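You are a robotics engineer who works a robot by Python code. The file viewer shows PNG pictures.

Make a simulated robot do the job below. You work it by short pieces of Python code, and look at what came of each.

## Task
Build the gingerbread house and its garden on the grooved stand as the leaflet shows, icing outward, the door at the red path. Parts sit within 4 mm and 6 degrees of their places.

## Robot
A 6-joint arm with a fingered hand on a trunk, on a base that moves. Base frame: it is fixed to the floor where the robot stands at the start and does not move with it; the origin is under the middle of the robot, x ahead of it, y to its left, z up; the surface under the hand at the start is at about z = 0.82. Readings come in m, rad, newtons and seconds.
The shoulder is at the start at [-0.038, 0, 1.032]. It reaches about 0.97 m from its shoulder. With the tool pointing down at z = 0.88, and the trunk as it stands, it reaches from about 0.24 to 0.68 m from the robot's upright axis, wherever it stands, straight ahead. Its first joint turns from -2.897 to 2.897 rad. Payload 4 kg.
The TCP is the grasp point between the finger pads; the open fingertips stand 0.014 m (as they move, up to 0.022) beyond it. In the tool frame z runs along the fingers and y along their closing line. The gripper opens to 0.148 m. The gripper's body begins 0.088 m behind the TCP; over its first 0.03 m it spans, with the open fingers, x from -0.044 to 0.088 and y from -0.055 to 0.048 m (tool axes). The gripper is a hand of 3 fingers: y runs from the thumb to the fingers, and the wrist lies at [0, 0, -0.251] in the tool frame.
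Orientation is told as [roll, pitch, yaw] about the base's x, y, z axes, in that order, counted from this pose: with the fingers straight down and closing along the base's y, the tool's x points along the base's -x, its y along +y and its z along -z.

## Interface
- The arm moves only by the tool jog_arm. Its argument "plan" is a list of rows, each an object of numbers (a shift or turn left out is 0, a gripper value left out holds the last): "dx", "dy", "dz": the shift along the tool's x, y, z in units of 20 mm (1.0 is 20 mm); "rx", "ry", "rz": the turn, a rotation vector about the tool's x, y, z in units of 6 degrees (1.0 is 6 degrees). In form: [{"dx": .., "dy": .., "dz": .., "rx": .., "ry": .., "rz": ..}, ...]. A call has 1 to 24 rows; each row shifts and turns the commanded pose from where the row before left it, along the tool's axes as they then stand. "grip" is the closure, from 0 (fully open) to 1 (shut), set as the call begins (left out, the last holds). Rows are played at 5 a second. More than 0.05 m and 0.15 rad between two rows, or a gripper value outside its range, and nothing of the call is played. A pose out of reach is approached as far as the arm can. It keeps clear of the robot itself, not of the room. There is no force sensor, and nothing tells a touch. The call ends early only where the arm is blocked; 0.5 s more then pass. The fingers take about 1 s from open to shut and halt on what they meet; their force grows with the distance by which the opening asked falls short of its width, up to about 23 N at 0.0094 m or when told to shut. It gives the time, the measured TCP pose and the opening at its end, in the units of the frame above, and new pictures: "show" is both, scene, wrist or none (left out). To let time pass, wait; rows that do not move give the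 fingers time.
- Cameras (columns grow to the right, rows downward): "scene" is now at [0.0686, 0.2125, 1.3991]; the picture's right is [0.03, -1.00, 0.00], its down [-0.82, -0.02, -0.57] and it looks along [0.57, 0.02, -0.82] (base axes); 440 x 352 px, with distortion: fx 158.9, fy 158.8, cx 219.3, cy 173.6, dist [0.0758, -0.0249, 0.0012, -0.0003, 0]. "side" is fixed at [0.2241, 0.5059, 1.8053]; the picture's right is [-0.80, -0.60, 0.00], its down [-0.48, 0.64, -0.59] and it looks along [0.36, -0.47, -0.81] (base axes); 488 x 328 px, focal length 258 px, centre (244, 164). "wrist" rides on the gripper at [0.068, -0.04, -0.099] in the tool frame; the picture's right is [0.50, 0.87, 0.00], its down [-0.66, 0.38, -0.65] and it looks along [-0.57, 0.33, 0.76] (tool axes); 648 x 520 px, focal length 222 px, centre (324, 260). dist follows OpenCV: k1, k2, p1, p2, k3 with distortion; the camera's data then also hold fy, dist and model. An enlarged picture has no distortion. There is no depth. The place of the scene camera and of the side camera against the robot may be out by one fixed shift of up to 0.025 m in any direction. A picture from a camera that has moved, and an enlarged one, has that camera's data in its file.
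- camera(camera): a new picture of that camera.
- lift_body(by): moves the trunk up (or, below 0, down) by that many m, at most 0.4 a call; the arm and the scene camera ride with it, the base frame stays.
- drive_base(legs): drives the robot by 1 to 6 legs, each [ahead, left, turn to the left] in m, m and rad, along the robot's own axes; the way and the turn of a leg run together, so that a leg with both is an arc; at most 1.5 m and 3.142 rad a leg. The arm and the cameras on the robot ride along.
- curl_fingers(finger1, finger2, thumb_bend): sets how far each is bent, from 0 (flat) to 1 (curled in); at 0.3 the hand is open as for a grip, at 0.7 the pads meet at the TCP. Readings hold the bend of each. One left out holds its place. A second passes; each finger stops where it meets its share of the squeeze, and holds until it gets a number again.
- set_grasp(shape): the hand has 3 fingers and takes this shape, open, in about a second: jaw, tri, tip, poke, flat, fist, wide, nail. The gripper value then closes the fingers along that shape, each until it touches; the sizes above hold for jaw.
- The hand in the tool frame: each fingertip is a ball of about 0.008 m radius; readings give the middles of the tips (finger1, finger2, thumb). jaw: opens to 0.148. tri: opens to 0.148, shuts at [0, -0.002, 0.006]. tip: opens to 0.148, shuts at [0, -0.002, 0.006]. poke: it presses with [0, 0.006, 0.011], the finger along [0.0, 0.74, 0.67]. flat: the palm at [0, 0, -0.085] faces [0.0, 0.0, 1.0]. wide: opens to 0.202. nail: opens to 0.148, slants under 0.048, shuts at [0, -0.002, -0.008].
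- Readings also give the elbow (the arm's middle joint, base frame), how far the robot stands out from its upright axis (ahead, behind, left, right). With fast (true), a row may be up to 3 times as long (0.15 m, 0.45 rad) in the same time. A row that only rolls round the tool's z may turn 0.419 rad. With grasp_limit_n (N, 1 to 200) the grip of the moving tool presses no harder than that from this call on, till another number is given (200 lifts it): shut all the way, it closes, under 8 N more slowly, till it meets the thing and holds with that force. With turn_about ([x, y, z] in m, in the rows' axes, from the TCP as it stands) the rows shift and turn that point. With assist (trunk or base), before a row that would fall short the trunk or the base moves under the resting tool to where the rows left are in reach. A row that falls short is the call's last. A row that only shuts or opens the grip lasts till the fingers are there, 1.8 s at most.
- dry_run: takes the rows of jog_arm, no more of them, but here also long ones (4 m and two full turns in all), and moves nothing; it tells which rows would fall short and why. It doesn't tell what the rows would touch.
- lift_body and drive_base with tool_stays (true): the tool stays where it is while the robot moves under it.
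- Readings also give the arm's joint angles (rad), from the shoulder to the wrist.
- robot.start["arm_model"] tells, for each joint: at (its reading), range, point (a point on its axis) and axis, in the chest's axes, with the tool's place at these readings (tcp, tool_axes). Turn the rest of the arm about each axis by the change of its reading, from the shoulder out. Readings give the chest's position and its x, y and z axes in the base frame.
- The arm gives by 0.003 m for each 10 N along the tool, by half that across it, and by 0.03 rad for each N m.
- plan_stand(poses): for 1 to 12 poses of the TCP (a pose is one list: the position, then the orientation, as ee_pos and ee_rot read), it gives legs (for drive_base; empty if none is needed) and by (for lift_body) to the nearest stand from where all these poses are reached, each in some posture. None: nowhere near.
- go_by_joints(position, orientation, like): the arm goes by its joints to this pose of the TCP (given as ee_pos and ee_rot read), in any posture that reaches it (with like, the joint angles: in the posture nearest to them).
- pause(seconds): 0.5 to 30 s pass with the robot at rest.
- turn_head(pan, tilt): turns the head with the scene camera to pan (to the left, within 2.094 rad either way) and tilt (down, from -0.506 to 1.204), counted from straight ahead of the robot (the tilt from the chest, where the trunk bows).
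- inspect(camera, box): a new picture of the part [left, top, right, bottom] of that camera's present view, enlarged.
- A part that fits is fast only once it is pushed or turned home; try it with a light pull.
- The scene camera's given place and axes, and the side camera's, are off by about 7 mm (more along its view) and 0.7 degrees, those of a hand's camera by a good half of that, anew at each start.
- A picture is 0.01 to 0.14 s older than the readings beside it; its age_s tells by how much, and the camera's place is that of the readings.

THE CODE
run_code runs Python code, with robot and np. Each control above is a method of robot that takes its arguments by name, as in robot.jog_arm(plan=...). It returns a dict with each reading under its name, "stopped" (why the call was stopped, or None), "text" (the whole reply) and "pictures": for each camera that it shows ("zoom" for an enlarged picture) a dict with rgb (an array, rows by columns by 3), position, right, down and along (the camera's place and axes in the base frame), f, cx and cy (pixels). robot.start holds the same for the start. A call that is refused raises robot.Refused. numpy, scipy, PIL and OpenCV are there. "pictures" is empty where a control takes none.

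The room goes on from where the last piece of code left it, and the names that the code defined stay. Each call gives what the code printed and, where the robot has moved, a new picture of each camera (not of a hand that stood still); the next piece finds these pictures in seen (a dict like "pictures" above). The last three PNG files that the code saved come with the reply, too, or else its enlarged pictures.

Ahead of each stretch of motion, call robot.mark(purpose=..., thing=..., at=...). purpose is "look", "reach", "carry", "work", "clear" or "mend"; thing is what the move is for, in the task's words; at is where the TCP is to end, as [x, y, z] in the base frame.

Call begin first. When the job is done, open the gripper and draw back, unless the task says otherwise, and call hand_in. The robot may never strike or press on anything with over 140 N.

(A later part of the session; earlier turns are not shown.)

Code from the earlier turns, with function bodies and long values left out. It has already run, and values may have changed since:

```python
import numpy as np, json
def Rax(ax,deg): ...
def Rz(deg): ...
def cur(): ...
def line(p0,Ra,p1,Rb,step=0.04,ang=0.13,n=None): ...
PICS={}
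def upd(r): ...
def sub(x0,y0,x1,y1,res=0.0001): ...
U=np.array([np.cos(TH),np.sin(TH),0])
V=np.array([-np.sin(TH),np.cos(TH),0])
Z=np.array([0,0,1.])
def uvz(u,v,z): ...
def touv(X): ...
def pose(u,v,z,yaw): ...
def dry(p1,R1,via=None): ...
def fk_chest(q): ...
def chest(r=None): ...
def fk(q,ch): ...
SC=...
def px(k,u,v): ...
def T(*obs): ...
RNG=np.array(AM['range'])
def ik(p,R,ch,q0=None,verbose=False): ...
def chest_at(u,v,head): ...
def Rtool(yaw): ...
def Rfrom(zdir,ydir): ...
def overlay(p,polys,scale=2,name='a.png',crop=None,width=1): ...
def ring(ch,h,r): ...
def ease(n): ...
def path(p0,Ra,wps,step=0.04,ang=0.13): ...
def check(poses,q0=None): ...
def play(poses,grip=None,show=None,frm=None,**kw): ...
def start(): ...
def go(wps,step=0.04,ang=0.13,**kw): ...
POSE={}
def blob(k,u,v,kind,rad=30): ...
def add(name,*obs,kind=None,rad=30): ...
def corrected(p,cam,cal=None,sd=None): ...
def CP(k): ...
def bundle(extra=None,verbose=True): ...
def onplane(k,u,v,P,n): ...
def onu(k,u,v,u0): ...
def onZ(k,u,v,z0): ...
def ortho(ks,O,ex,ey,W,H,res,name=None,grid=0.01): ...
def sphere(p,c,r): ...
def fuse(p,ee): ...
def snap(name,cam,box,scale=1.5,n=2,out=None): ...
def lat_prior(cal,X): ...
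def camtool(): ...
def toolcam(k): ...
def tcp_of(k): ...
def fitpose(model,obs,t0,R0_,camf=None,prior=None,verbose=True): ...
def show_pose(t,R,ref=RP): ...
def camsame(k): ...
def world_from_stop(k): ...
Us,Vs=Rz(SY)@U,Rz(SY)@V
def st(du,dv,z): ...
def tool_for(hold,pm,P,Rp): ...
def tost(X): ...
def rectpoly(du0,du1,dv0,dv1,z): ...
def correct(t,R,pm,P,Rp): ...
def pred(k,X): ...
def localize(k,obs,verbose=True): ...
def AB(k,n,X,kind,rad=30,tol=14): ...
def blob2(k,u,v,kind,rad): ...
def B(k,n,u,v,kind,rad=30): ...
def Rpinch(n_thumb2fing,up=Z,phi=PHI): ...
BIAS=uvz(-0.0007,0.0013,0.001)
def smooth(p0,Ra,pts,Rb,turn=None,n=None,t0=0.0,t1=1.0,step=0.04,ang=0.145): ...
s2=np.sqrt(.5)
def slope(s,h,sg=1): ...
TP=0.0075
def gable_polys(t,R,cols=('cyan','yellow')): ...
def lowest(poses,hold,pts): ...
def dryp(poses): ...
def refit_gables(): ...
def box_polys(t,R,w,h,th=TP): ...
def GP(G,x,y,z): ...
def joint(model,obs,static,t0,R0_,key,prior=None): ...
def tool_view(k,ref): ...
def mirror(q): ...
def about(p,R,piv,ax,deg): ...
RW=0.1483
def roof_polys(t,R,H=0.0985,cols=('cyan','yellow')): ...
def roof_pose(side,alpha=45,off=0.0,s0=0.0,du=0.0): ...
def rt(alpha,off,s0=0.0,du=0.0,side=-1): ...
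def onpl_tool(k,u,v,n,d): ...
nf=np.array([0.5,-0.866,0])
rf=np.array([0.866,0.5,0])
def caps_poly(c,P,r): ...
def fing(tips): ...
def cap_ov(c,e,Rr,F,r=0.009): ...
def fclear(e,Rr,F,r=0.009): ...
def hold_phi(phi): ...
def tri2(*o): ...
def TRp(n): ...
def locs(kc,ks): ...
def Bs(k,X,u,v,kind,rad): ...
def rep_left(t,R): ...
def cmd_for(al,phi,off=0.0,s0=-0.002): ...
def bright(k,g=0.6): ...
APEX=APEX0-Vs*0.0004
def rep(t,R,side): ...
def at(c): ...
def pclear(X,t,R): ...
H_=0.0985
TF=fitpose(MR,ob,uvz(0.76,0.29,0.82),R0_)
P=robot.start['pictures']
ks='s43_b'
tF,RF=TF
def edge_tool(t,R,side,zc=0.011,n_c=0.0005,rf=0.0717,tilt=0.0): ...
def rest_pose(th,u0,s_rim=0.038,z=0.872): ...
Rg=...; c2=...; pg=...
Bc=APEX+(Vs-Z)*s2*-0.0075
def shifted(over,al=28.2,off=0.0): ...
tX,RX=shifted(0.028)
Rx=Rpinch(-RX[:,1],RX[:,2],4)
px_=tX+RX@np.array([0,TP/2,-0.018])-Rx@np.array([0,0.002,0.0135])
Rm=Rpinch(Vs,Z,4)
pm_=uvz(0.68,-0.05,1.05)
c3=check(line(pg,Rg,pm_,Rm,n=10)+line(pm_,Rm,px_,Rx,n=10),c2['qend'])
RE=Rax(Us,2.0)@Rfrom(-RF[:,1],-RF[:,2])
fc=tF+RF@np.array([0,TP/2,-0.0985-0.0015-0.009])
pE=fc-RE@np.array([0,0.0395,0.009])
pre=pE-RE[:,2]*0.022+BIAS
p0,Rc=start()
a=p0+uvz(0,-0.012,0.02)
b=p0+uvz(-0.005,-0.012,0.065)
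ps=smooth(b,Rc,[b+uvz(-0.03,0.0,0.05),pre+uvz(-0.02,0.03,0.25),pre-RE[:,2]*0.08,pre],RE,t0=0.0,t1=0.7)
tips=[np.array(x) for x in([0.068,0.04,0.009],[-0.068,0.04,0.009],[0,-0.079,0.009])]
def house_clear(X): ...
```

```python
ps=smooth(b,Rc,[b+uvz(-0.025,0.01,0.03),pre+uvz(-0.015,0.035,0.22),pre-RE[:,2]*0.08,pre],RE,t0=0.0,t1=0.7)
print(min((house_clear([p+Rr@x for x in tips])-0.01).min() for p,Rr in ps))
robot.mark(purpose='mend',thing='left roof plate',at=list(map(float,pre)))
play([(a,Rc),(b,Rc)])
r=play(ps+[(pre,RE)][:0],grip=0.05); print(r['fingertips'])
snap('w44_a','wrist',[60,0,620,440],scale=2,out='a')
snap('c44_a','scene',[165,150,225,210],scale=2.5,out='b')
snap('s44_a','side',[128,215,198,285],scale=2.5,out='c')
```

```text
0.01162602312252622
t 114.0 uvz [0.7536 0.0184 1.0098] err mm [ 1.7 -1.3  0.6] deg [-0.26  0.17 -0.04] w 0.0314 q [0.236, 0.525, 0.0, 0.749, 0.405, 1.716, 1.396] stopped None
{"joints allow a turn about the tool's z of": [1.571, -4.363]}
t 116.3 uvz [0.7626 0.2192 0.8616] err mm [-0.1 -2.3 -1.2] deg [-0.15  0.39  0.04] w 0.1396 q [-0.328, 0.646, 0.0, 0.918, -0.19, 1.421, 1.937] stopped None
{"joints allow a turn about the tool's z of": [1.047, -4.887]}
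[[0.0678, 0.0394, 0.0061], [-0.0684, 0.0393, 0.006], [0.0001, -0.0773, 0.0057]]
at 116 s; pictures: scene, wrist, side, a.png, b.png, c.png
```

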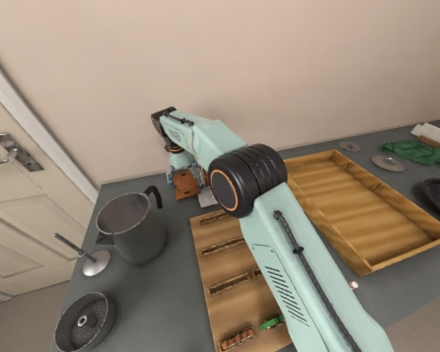

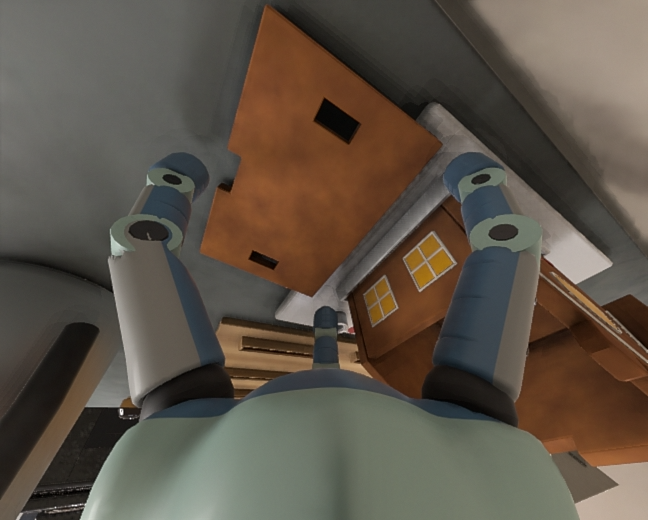

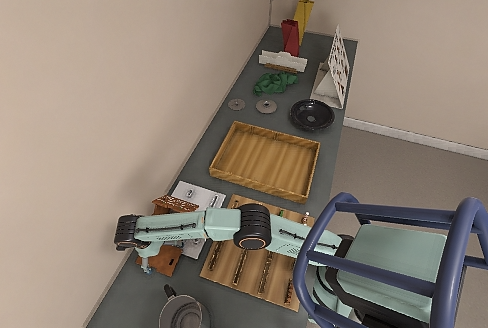

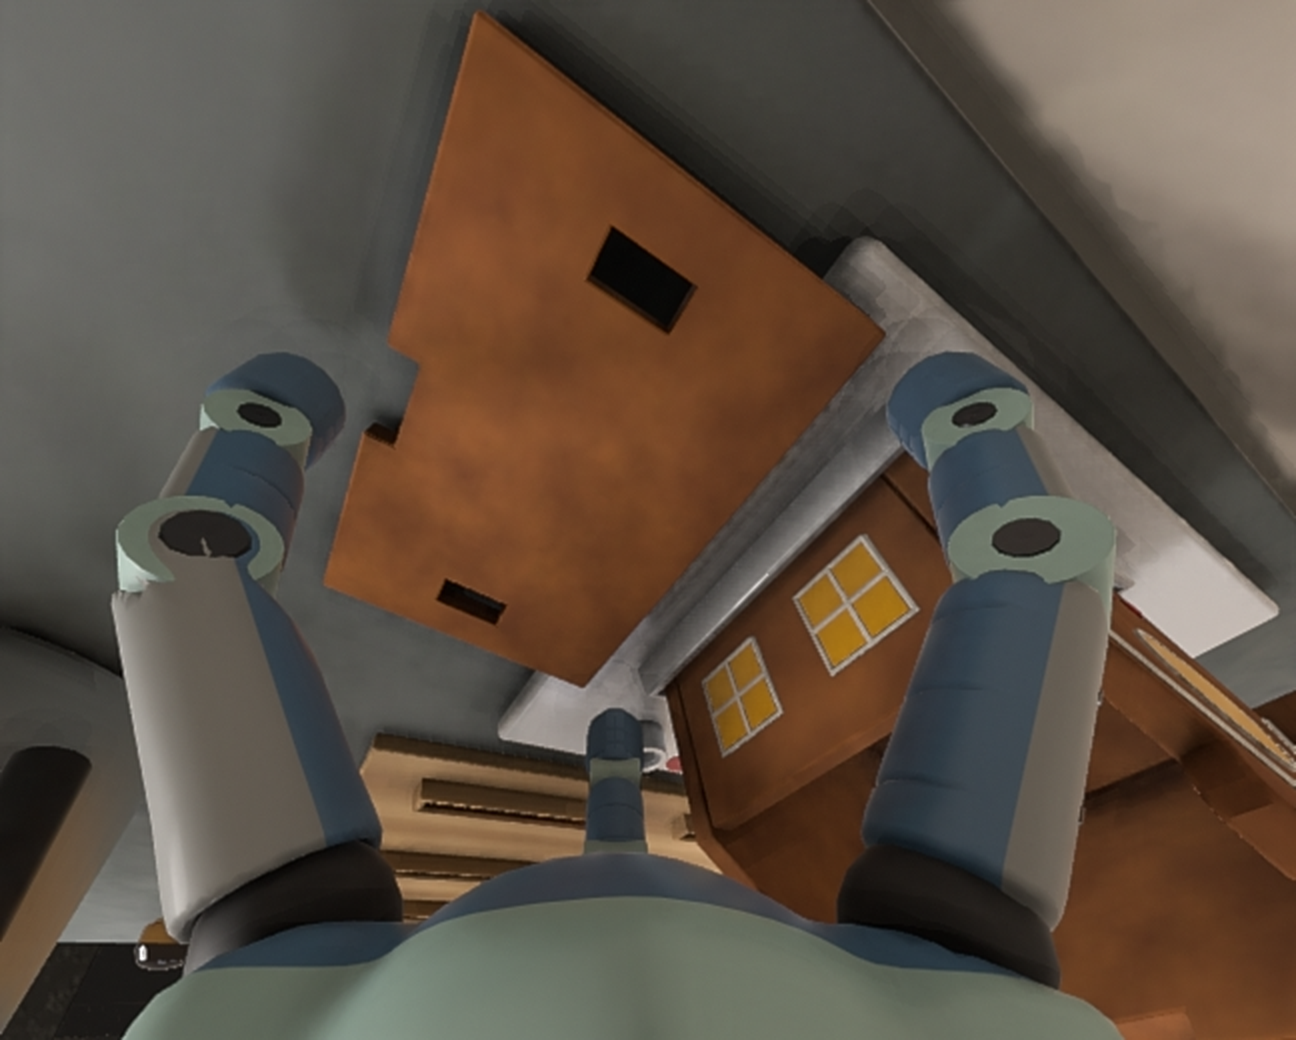

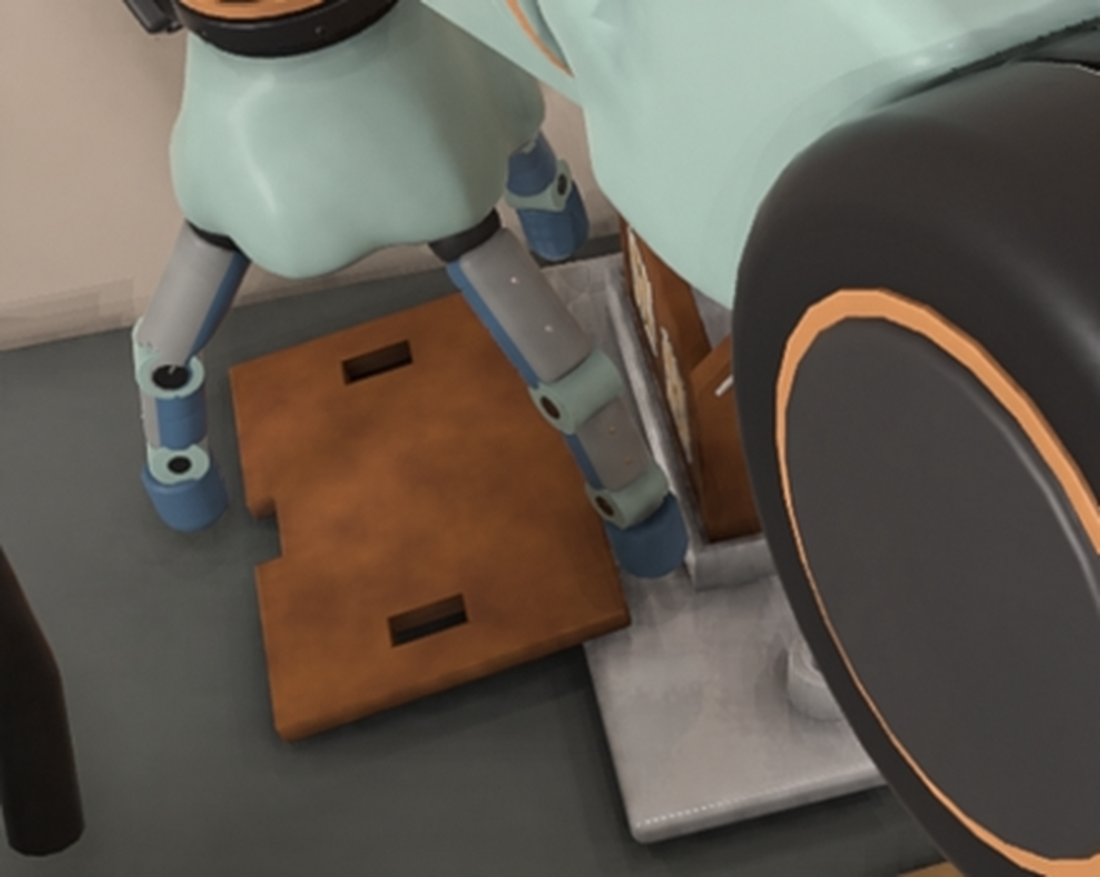

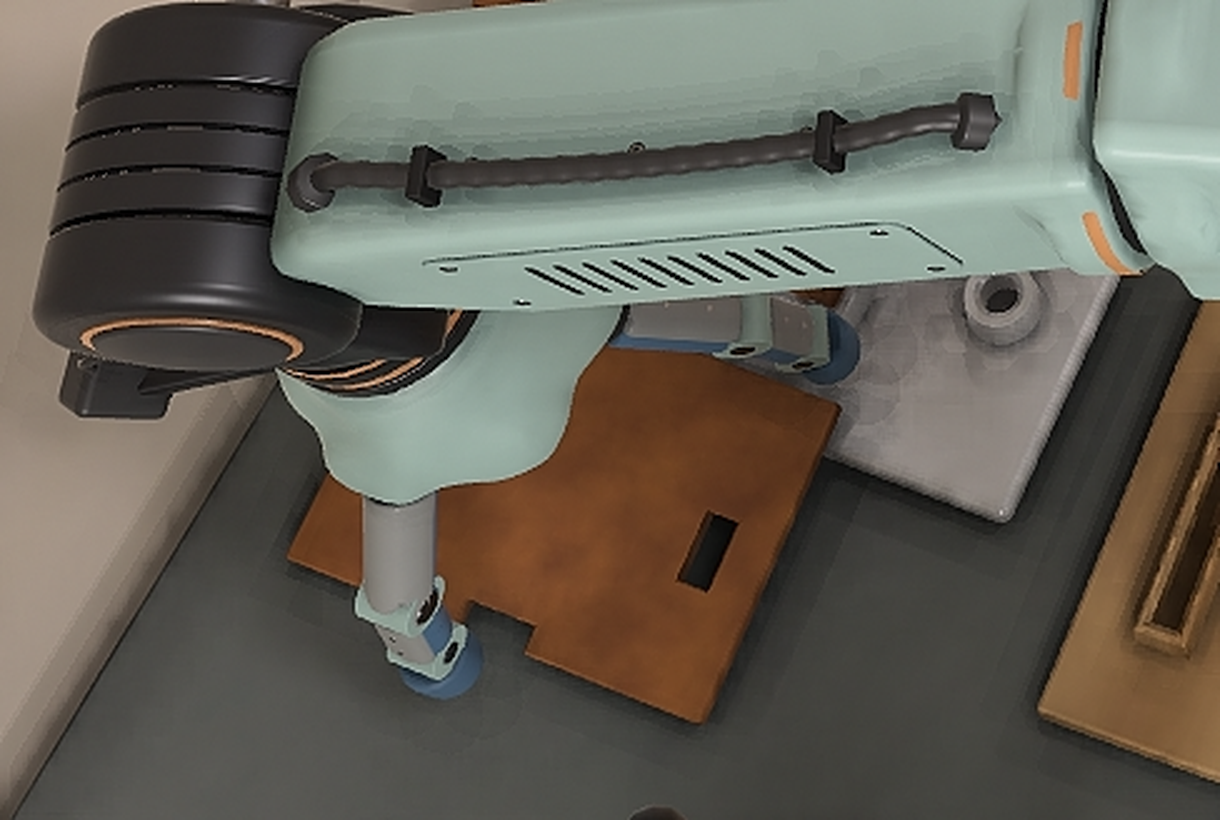

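```python
k='w44_a'; kc='c44_a'; ks='s44_a'
def TFp(x): return TF[0]+TF[1]@np.array(x)
localize(kc,[(kc,TFp((-RW/2,TP,0)),229,368),(kc,TFp((RW/2,TP,0)),279,729),(kc,TFp((RW/2,TP,-H_)),629,613),(kc,TFp((0.0128,TP,0)),255,566),(kc,TFp((0.0604,TP,-0.0347)),392,647),(kc,TFp((-0.0604,TP,-0.0347)),342,361)])
localize(ks,[(ks,TFp((-RW/2,TP,0)),287,553),(ks,TFp((RW/2,TP,0)),703,721),(ks,TFp((RW/2,TP,-H_)),840,403),(ks,TFp((0.0128,TP,0)),526,652),(ks,'sockL',1002,294)])
localize(k,[(k,TFp((-RW/2,TP,0)),477,13),(k,TFp((RW/2,TP,0)),324,584),(k,TFp((RW/2,TP,-H_)),584,688),(k,TFp((-RW/2,TP,-H_)),884,333),(k,TFp((-0.0128,TP,0)),388,344),(k,TFp((-0.0128,TP,-0.008)),419,365),(k,TFp((0.0128,TP,-0.008)),395,446),(k,TFp((-0.0604,TP,-0.0347)),611,225),(k,TFp((-0.0488,TP,-0.0565)),668,335),(k,TFp((0.0604,TP,-0.0347)),436,598),(k,TFp((0.0488,TP,-0.0565)),507,603)])
e2,R2=tcp_of(k); print(touv(e2))
for n,o in(('thumb tip',[(kc,187,494),(ks,443,661)]),('thumb dist',[(kc,179,465),(ks,451,652)]),('thumb kn',[(kc,170,377),(ks,428,608)]),('f2 tip',[(kc,651,540),(ks,824,347)]),('f1 tip',[(kc,557,229),(k,946,408)]),('thumb tip w',[(kc,187,494),(k,286,408)])):
    X,e=tri2(*o); L=RF.T@(X-tF); print(n,'tool',(R2.T@(X-e2)).round(4),'plate',L.round(4),'uvz',touv(X),e)
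```

```text
c44_a shift [-0.   0.4 -0.6 -0.1  0.2 -0.3] res [0.72 0.72 1.76 0.48 1.36 0.16]
s44_a shift [ 0.4  0.3 -0.5  0.1 -0.   0.2] res [0.64 0.64 1.04 0.8  0.72]
w44_a shift [ 1.1  0.4  1.4 -0.   1.   0.1] res [0.64 1.12 1.36 1.44 0.64 1.36 1.44 1.2  0.4  1.52 0.8 ]
[0.764  0.2193 0.8634]
thumb tip tool [ 0.0014 -0.0822  0.0118] plate [-0.0017  0.0297  0.0106] uvz [0.7663 0.2993 0.8412] [0.0004 0.0004]
thumb dist tool [-0.008  -0.0785 -0.0082] plate [0.0075 0.0497 0.0062] uvz [0.7572 0.2983 0.8617] [0. 0.]
thumb kn tool [-0.0092 -0.0696 -0.0409] plate [ 0.0085  0.0821 -0.0037] uvz [0.7564 0.2937 0.8953] [0.0001 0.0001]
f2 tip tool [-0.0676  0.0403  0.0139] plate [ 0.067   0.024  -0.1119] uvz [0.6957 0.1786 0.8558] [0.0003 0.0003]
f1 tip tool [0.0689 0.0407 0.0114] plate [-0.0695  0.0255 -0.1121] uvz [0.8322 0.1764 0.8563] [0.0013 0.0013]
thumb tip w tool [-0.001  -0.0817  0.0099] plate [0.0006 0.0316 0.0101] uvz [0.7639 0.2991 0.8432] [0.0002 0.0002]
at 116 s; pictures: none, as the robot has not moved
```

```python
p0,Rc=start(); goal=p0+Rc[:,2]*0.0207+Vs*0.0013+Us*-0.0005
robot.mark(purpose='mend',thing='left roof plate',at=list(map(float,goal)))
r=play([(p0+(goal-p0)*s+Vs*0.0006*(1-s),Rc) for s in(0.4,0.7,0.9,1.0)]); print(r['fingertips'])
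snap('w45_a','wrist',[60,0,620,440],scale=2,out='a')
snap('c45_a','scene',[165,160,215,210],scale=2.5,out='b')
snap('s45_a','side',[133,235,188,285],scale=2.5,out='c')
```

```text
t 117.4 uvz [0.7633 0.2185 0.843 ] err mm [ 1.3 -1.7  0.8] deg [-0.09  0.39  0.04] w 0.1396 q [-0.325, 0.653, 0.0, 0.965, -0.19, 1.367, 1.943] stopped None
{"joints allow a turn about the tool's z of": [1.047, -4.887]}
[[0.0678, 0.0394, 0.0061], [-0.0684, 0.0393, 0.006], [0.0001, -0.0773, 0.0057]]
at 117 s; pictures: scene, wrist, side, a.png, b.png, c.png
```

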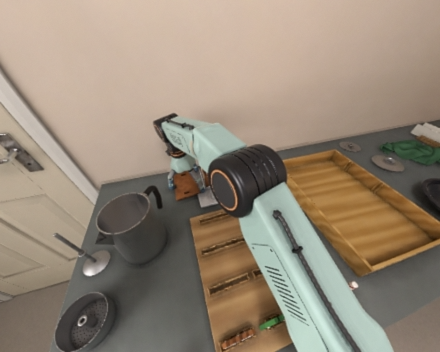

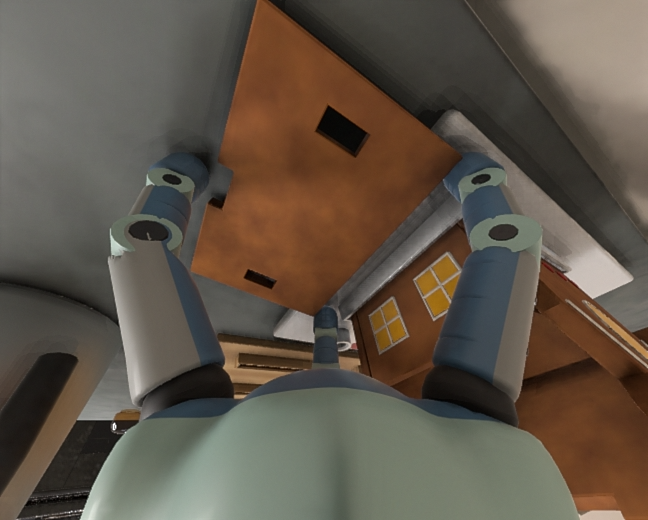

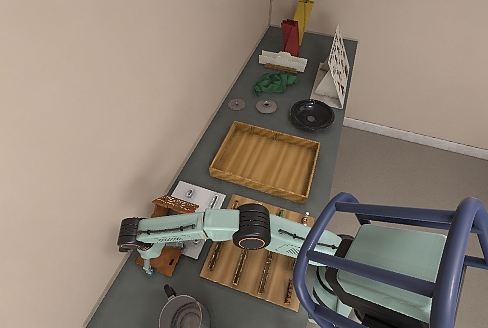

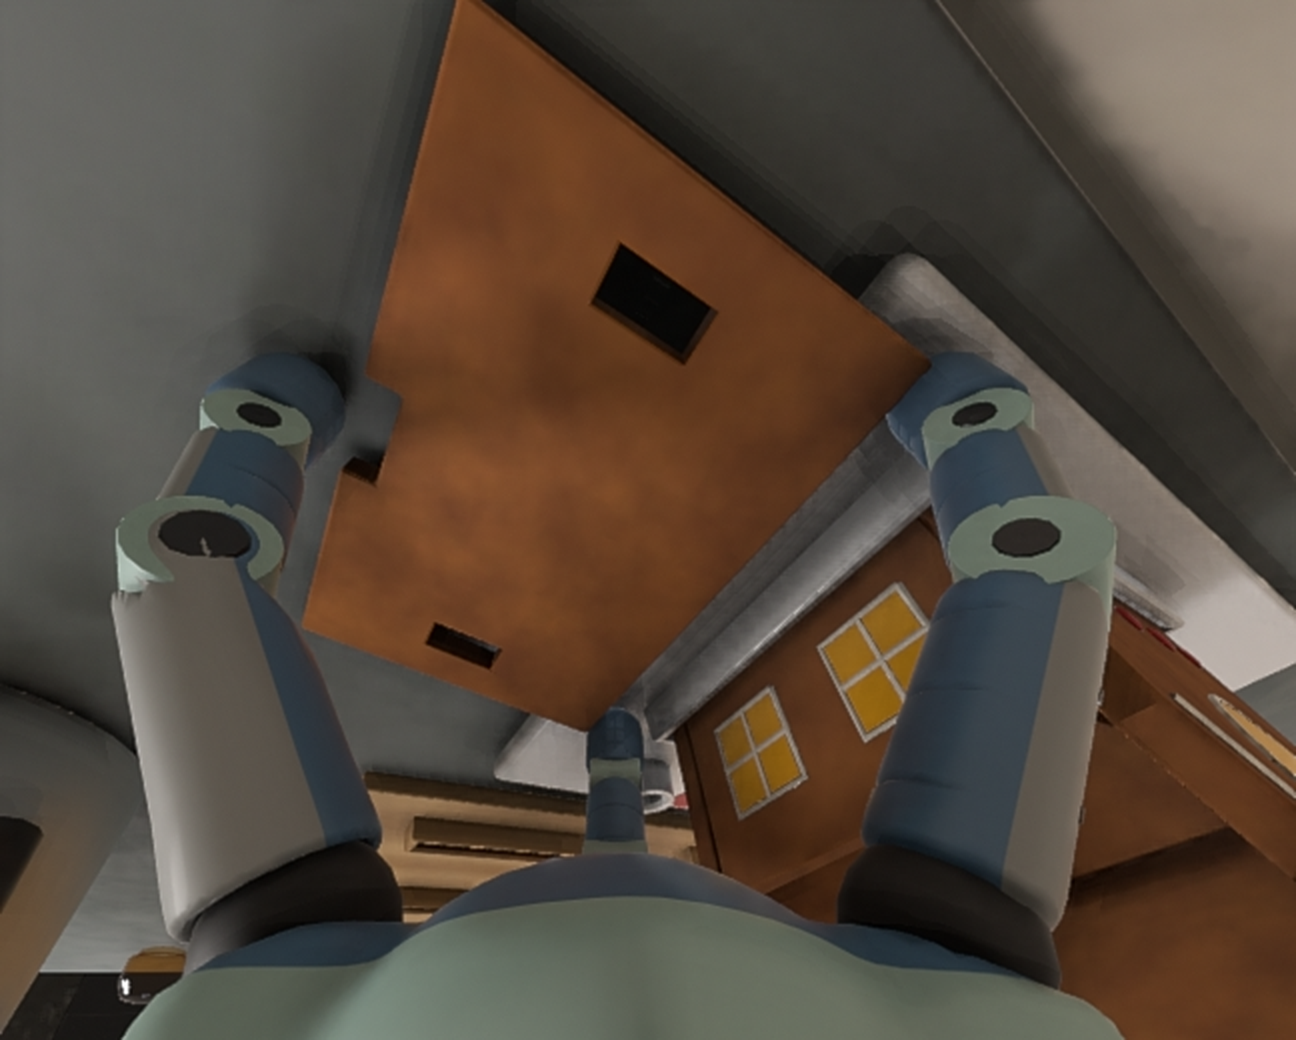

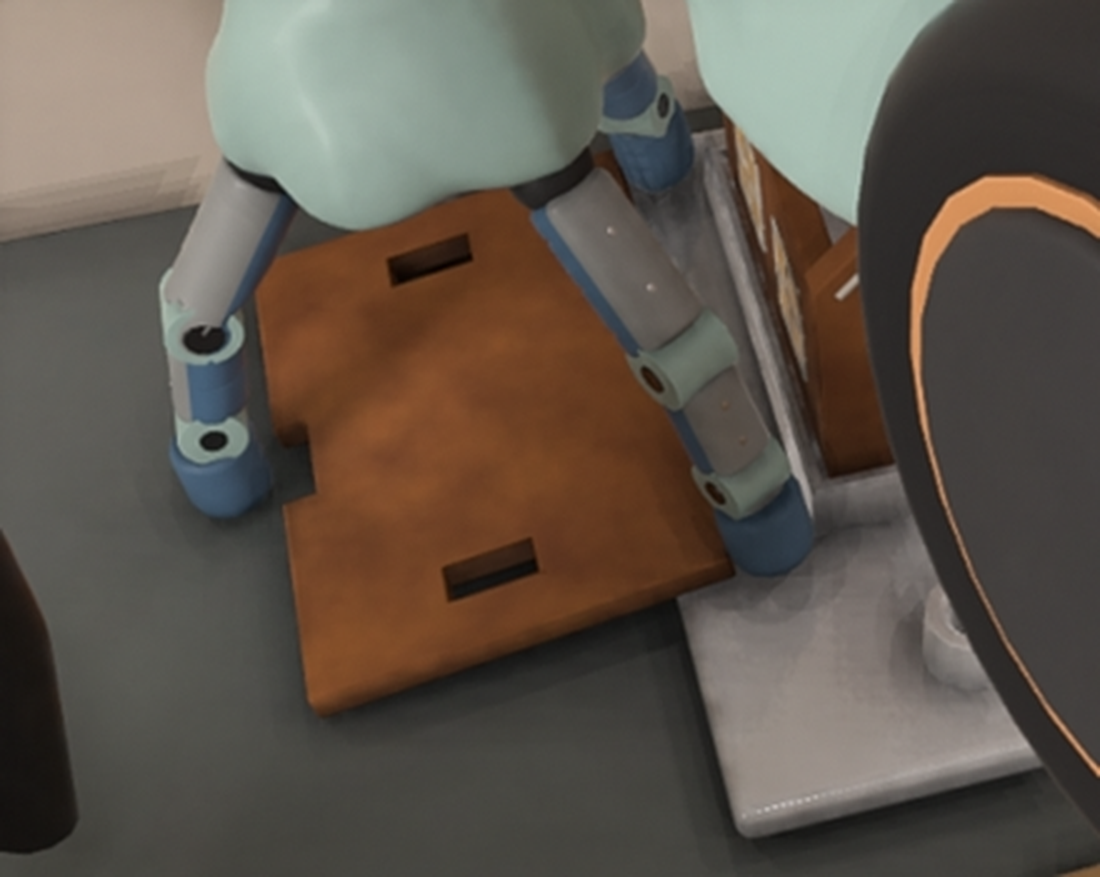

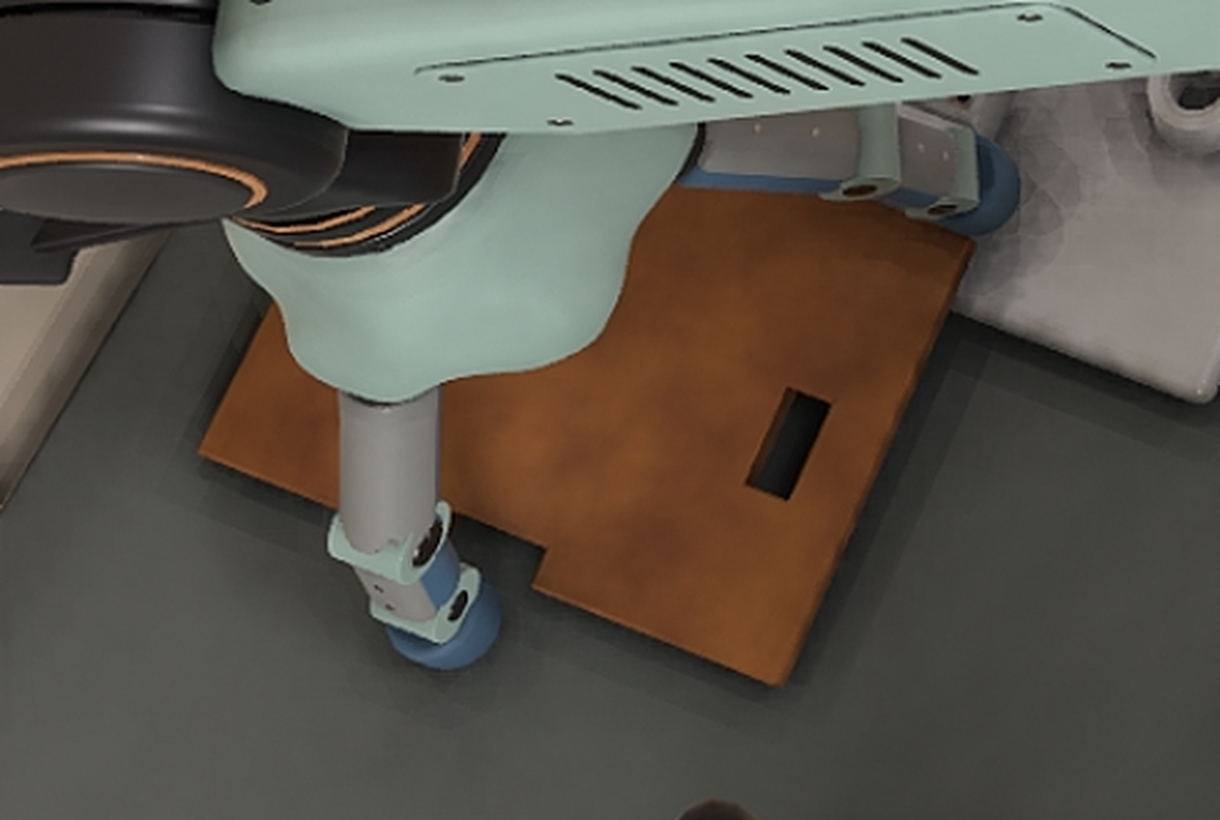

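```python
k='w45_a'; kc='c45_a'; ks='s45_a'
localize(kc,[(kc,TFp((RW/2,TP,0)),310,700),(kc,TFp((RW/2,TP,-H_)),733,561),(kc,TFp((0.0128,TP,0)),283,504),(kc,TFp((0.0604,TP,-0.0347)),447,602),(kc,TFp((-0.0604,TP,-0.0347)),387,259)])
localize(ks,[(ks,TFp((-RW/2,TP,0)),198,450),(ks,TFp((RW/2,TP,0)),778,683),(ks,TFp((RW/2,TP,-H_)),972,240),(ks,TFp((0.0128,TP,0)),531,585)])
localize(k,[(k,TFp((RW/2,TP,0)),302,627),(k,TFp((-0.0128,TP,0)),366,375),(k,TFp((-0.0128,TP,-0.008)),402,398),(k,TFp((0.0128,TP,-0.008)),377,486),(k,TFp((-0.0604,TP,-0.0347)),620,242),(k,TFp((-0.0488,TP,-0.0565)),684,364),(k,TFp((-0.0604,TP,-0.0565)),719,312),(k,TFp((0.0604,TP,-0.0347)),425,641),(k,TFp((0.0488,TP,-0.0565)),502,648)])
e2,R2=tcp_of(k); print(touv(e2))
for n,x in(('thumb',(0,-0.082,0.011)),('f1',(0.068,0.0405,0.0125)),('f2',(-0.068,0.0405,0.0125))):
    X=e2+R2@np.array(x); print(n,touv(X),(RF.T@(X-tF)).round(4))
for n,o in(('thumb dist',[(kc,213,441),(ks,458,605)]),('thumb kn',[(kc,203,340),(ks,428,544)])):
    X,e=tri2(*o); print(n,'tool',(R2.T@(X-e2)).round(4),'uvz',touv(X),e)
```

```text
c45_a shift [ 0.1  0.4 -0.7 -0.2  0.2  0. ] res [0.24 2.64 0.48 1.52 0.32]
s45_a shift [ 0.4  0.  -0.6 -0.  -0.1 -0.3] res [0.24 0.4  0.8  0.88]
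w45_a shift [1.6 1.1 0.5 0.1 0.5 1. ] res [1.04 0.56 1.6  0.72 0.8  0.64 1.36 1.76 0.48]
[0.7638 0.2186 0.8436]
thumb [0.7647 0.2985 0.8223] [-0.0003  0.0109  0.0129]
f1 [0.8311 0.1759 0.8354] [-0.0686  0.0048 -0.1093]
f2 [0.6951 0.1778 0.8372] [ 0.0674  0.0055 -0.1097]
thumb dist tool [-0.0086 -0.0782 -0.0087] uvz [0.7564 0.2973 0.8425] [0.0002 0.0002]
thumb kn tool [-0.01   -0.0692 -0.0415] uvz [0.7554 0.2926 0.8762] [0.0002 0.0002]
at 117 s; pictures: none, as the robot has not moved
```

```python
p0,Rc=start(); goal=p0+Rc[:,2]*0.0016
robot.mark(purpose='mend',thing='left roof plate',at=list(map(float,goal)))
r=play([(goal,Rc)]); print(r['fingertips'])
r=upd(robot.curl_fingers(finger1=0.42,finger2=0.42,thumb_bend=0.47)); print(r['fingertips'],r['gripper_width'],r['t'],touv(cur()[0]))
snap('w46_a','wrist',[60,0,620,440],scale=2,out='a')
snap('c46_a','scene',[165,160,215,210],scale=2.5,out='b')
snap('s46_a','side',[133,235,188,285],scale=2.5,out='c')
```

```text
t 117.8 uvz [0.7633 0.2184 0.8428] err mm [ 1.3 -1.6  2.1] deg [0.19 0.21 0.04] w 0.1396 q [-0.325, 0.649, 0.0, 0.969, -0.188, 1.361, 1.943] stopped None
{"joints allow a turn about the tool's z of": [1.047, -4.887]}
[[0.0678, 0.0394, 0.0061], [-0.0684, 0.0393, 0.006], [0.0001, -0.0773, 0.0057]]
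[[0.0677, 0.0389, 0.0065], [-0.062, 0.0367, 0.0072], [0.0001, -0.0759, 0.0055]] 0.1175 119.1 [0.7633 0.2184 0.8431]
at 119 s; pictures: scene, wrist, side, a.png, b.png, c.png
```

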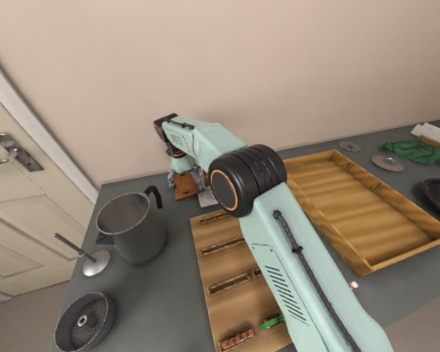

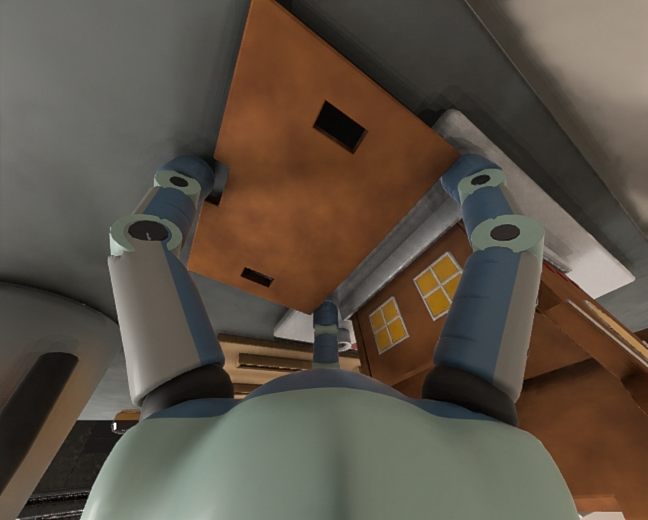

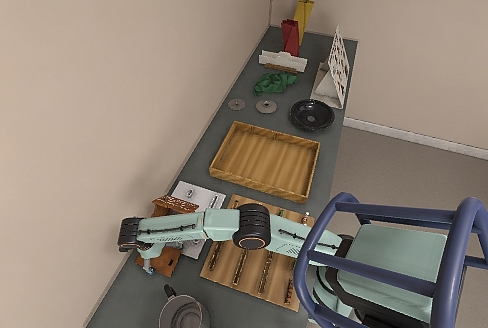

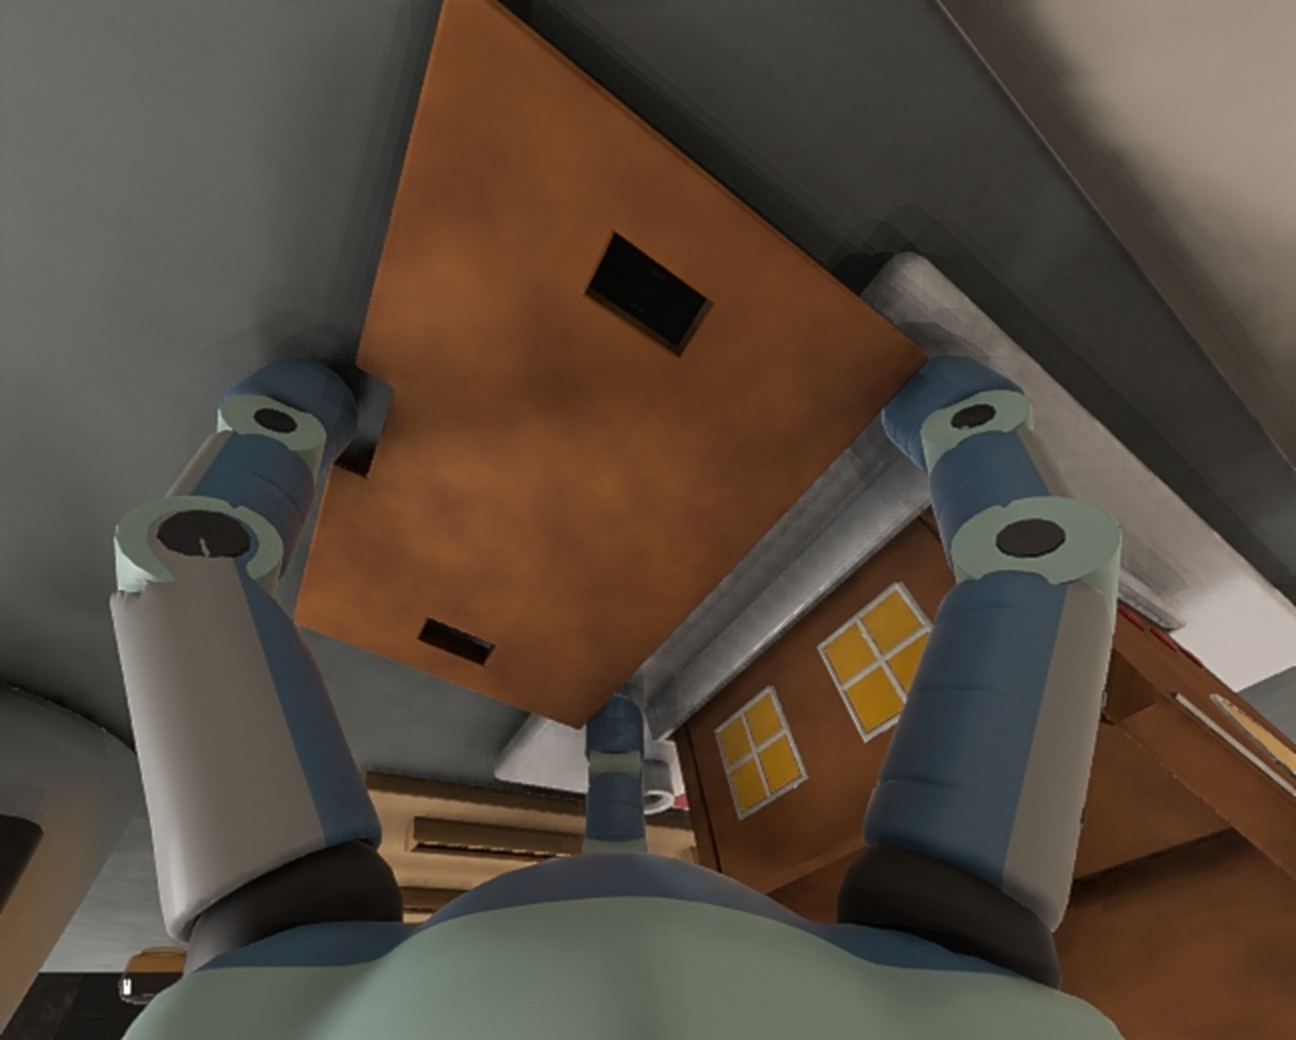

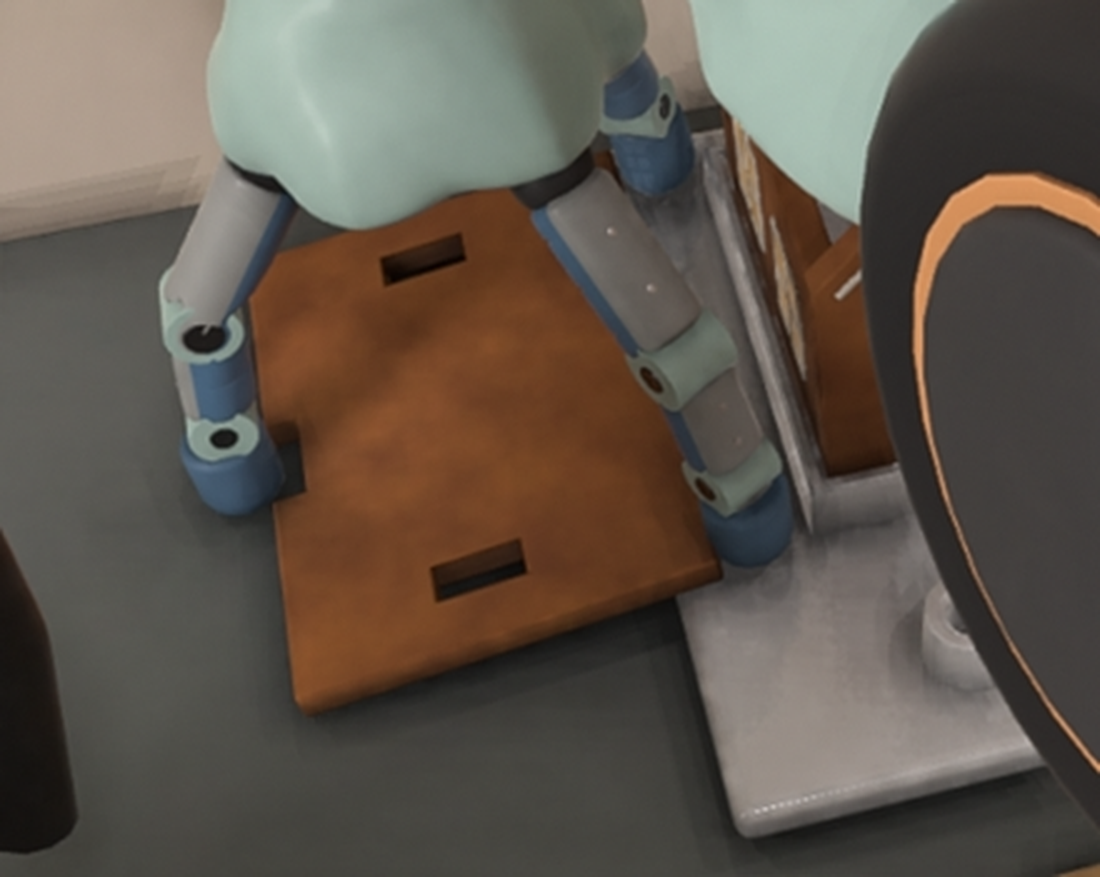

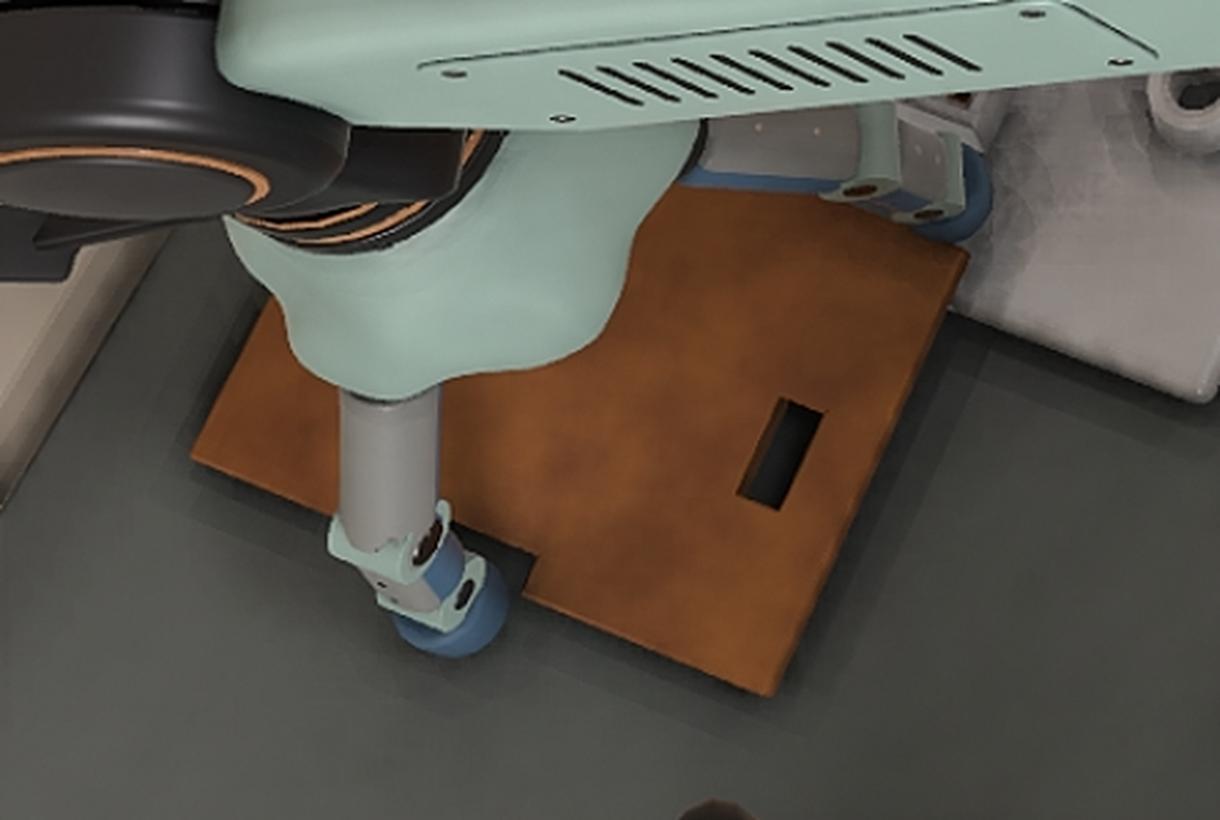

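```python
p0,Rc=start(); goal=p0-Rc[:,2]*0.0026
robot.mark(purpose='mend',thing='left roof plate',at=list(map(float,goal)))
r=play([(goal,Rc)]); print(r['fingertips'])
if r['fingertips'][2][1]<-0.071:
    r=upd(robot.curl_fingers(finger1=0.42,finger2=0.42,thumb_bend=0.47)); print(r['fingertips'],r['gripper_width'],r['t'],touv(cur()[0]))
snap('w47_a','wrist',[60,0,620,440],scale=2,out='a')
snap('c47_a','scene',[165,160,215,210],scale=2.5,out='b')
snap('s47_a','side',[133,235,188,285],scale=2.5,out='c')
```

```text
t 119.8 uvz [0.7624 0.2191 0.843 ] err mm [ 0.4 -1.2 -0.2] deg [-0.04  0.27 -0.02] w 0.1164 q [-0.326, 0.654, 0.0, 0.96, -0.19, 1.37, 1.944] stopped None
{"joints allow a turn about the tool's z of": [1.047, -4.887]}
[[0.0651, 0.0385, 0.0057], [-0.0615, 0.0361, 0.006], [0.0001, -0.0759, 0.0055]]
[[0.0583, 0.0349, 0.0064], [-0.0583, 0.0316, 0.0063], [0.0006, -0.072, 0.0069]] 0.1055 120.9 [0.7634 0.2184 0.8451]
at 121 s; pictures: scene, wrist, side, a.png, b.png, c.png
```

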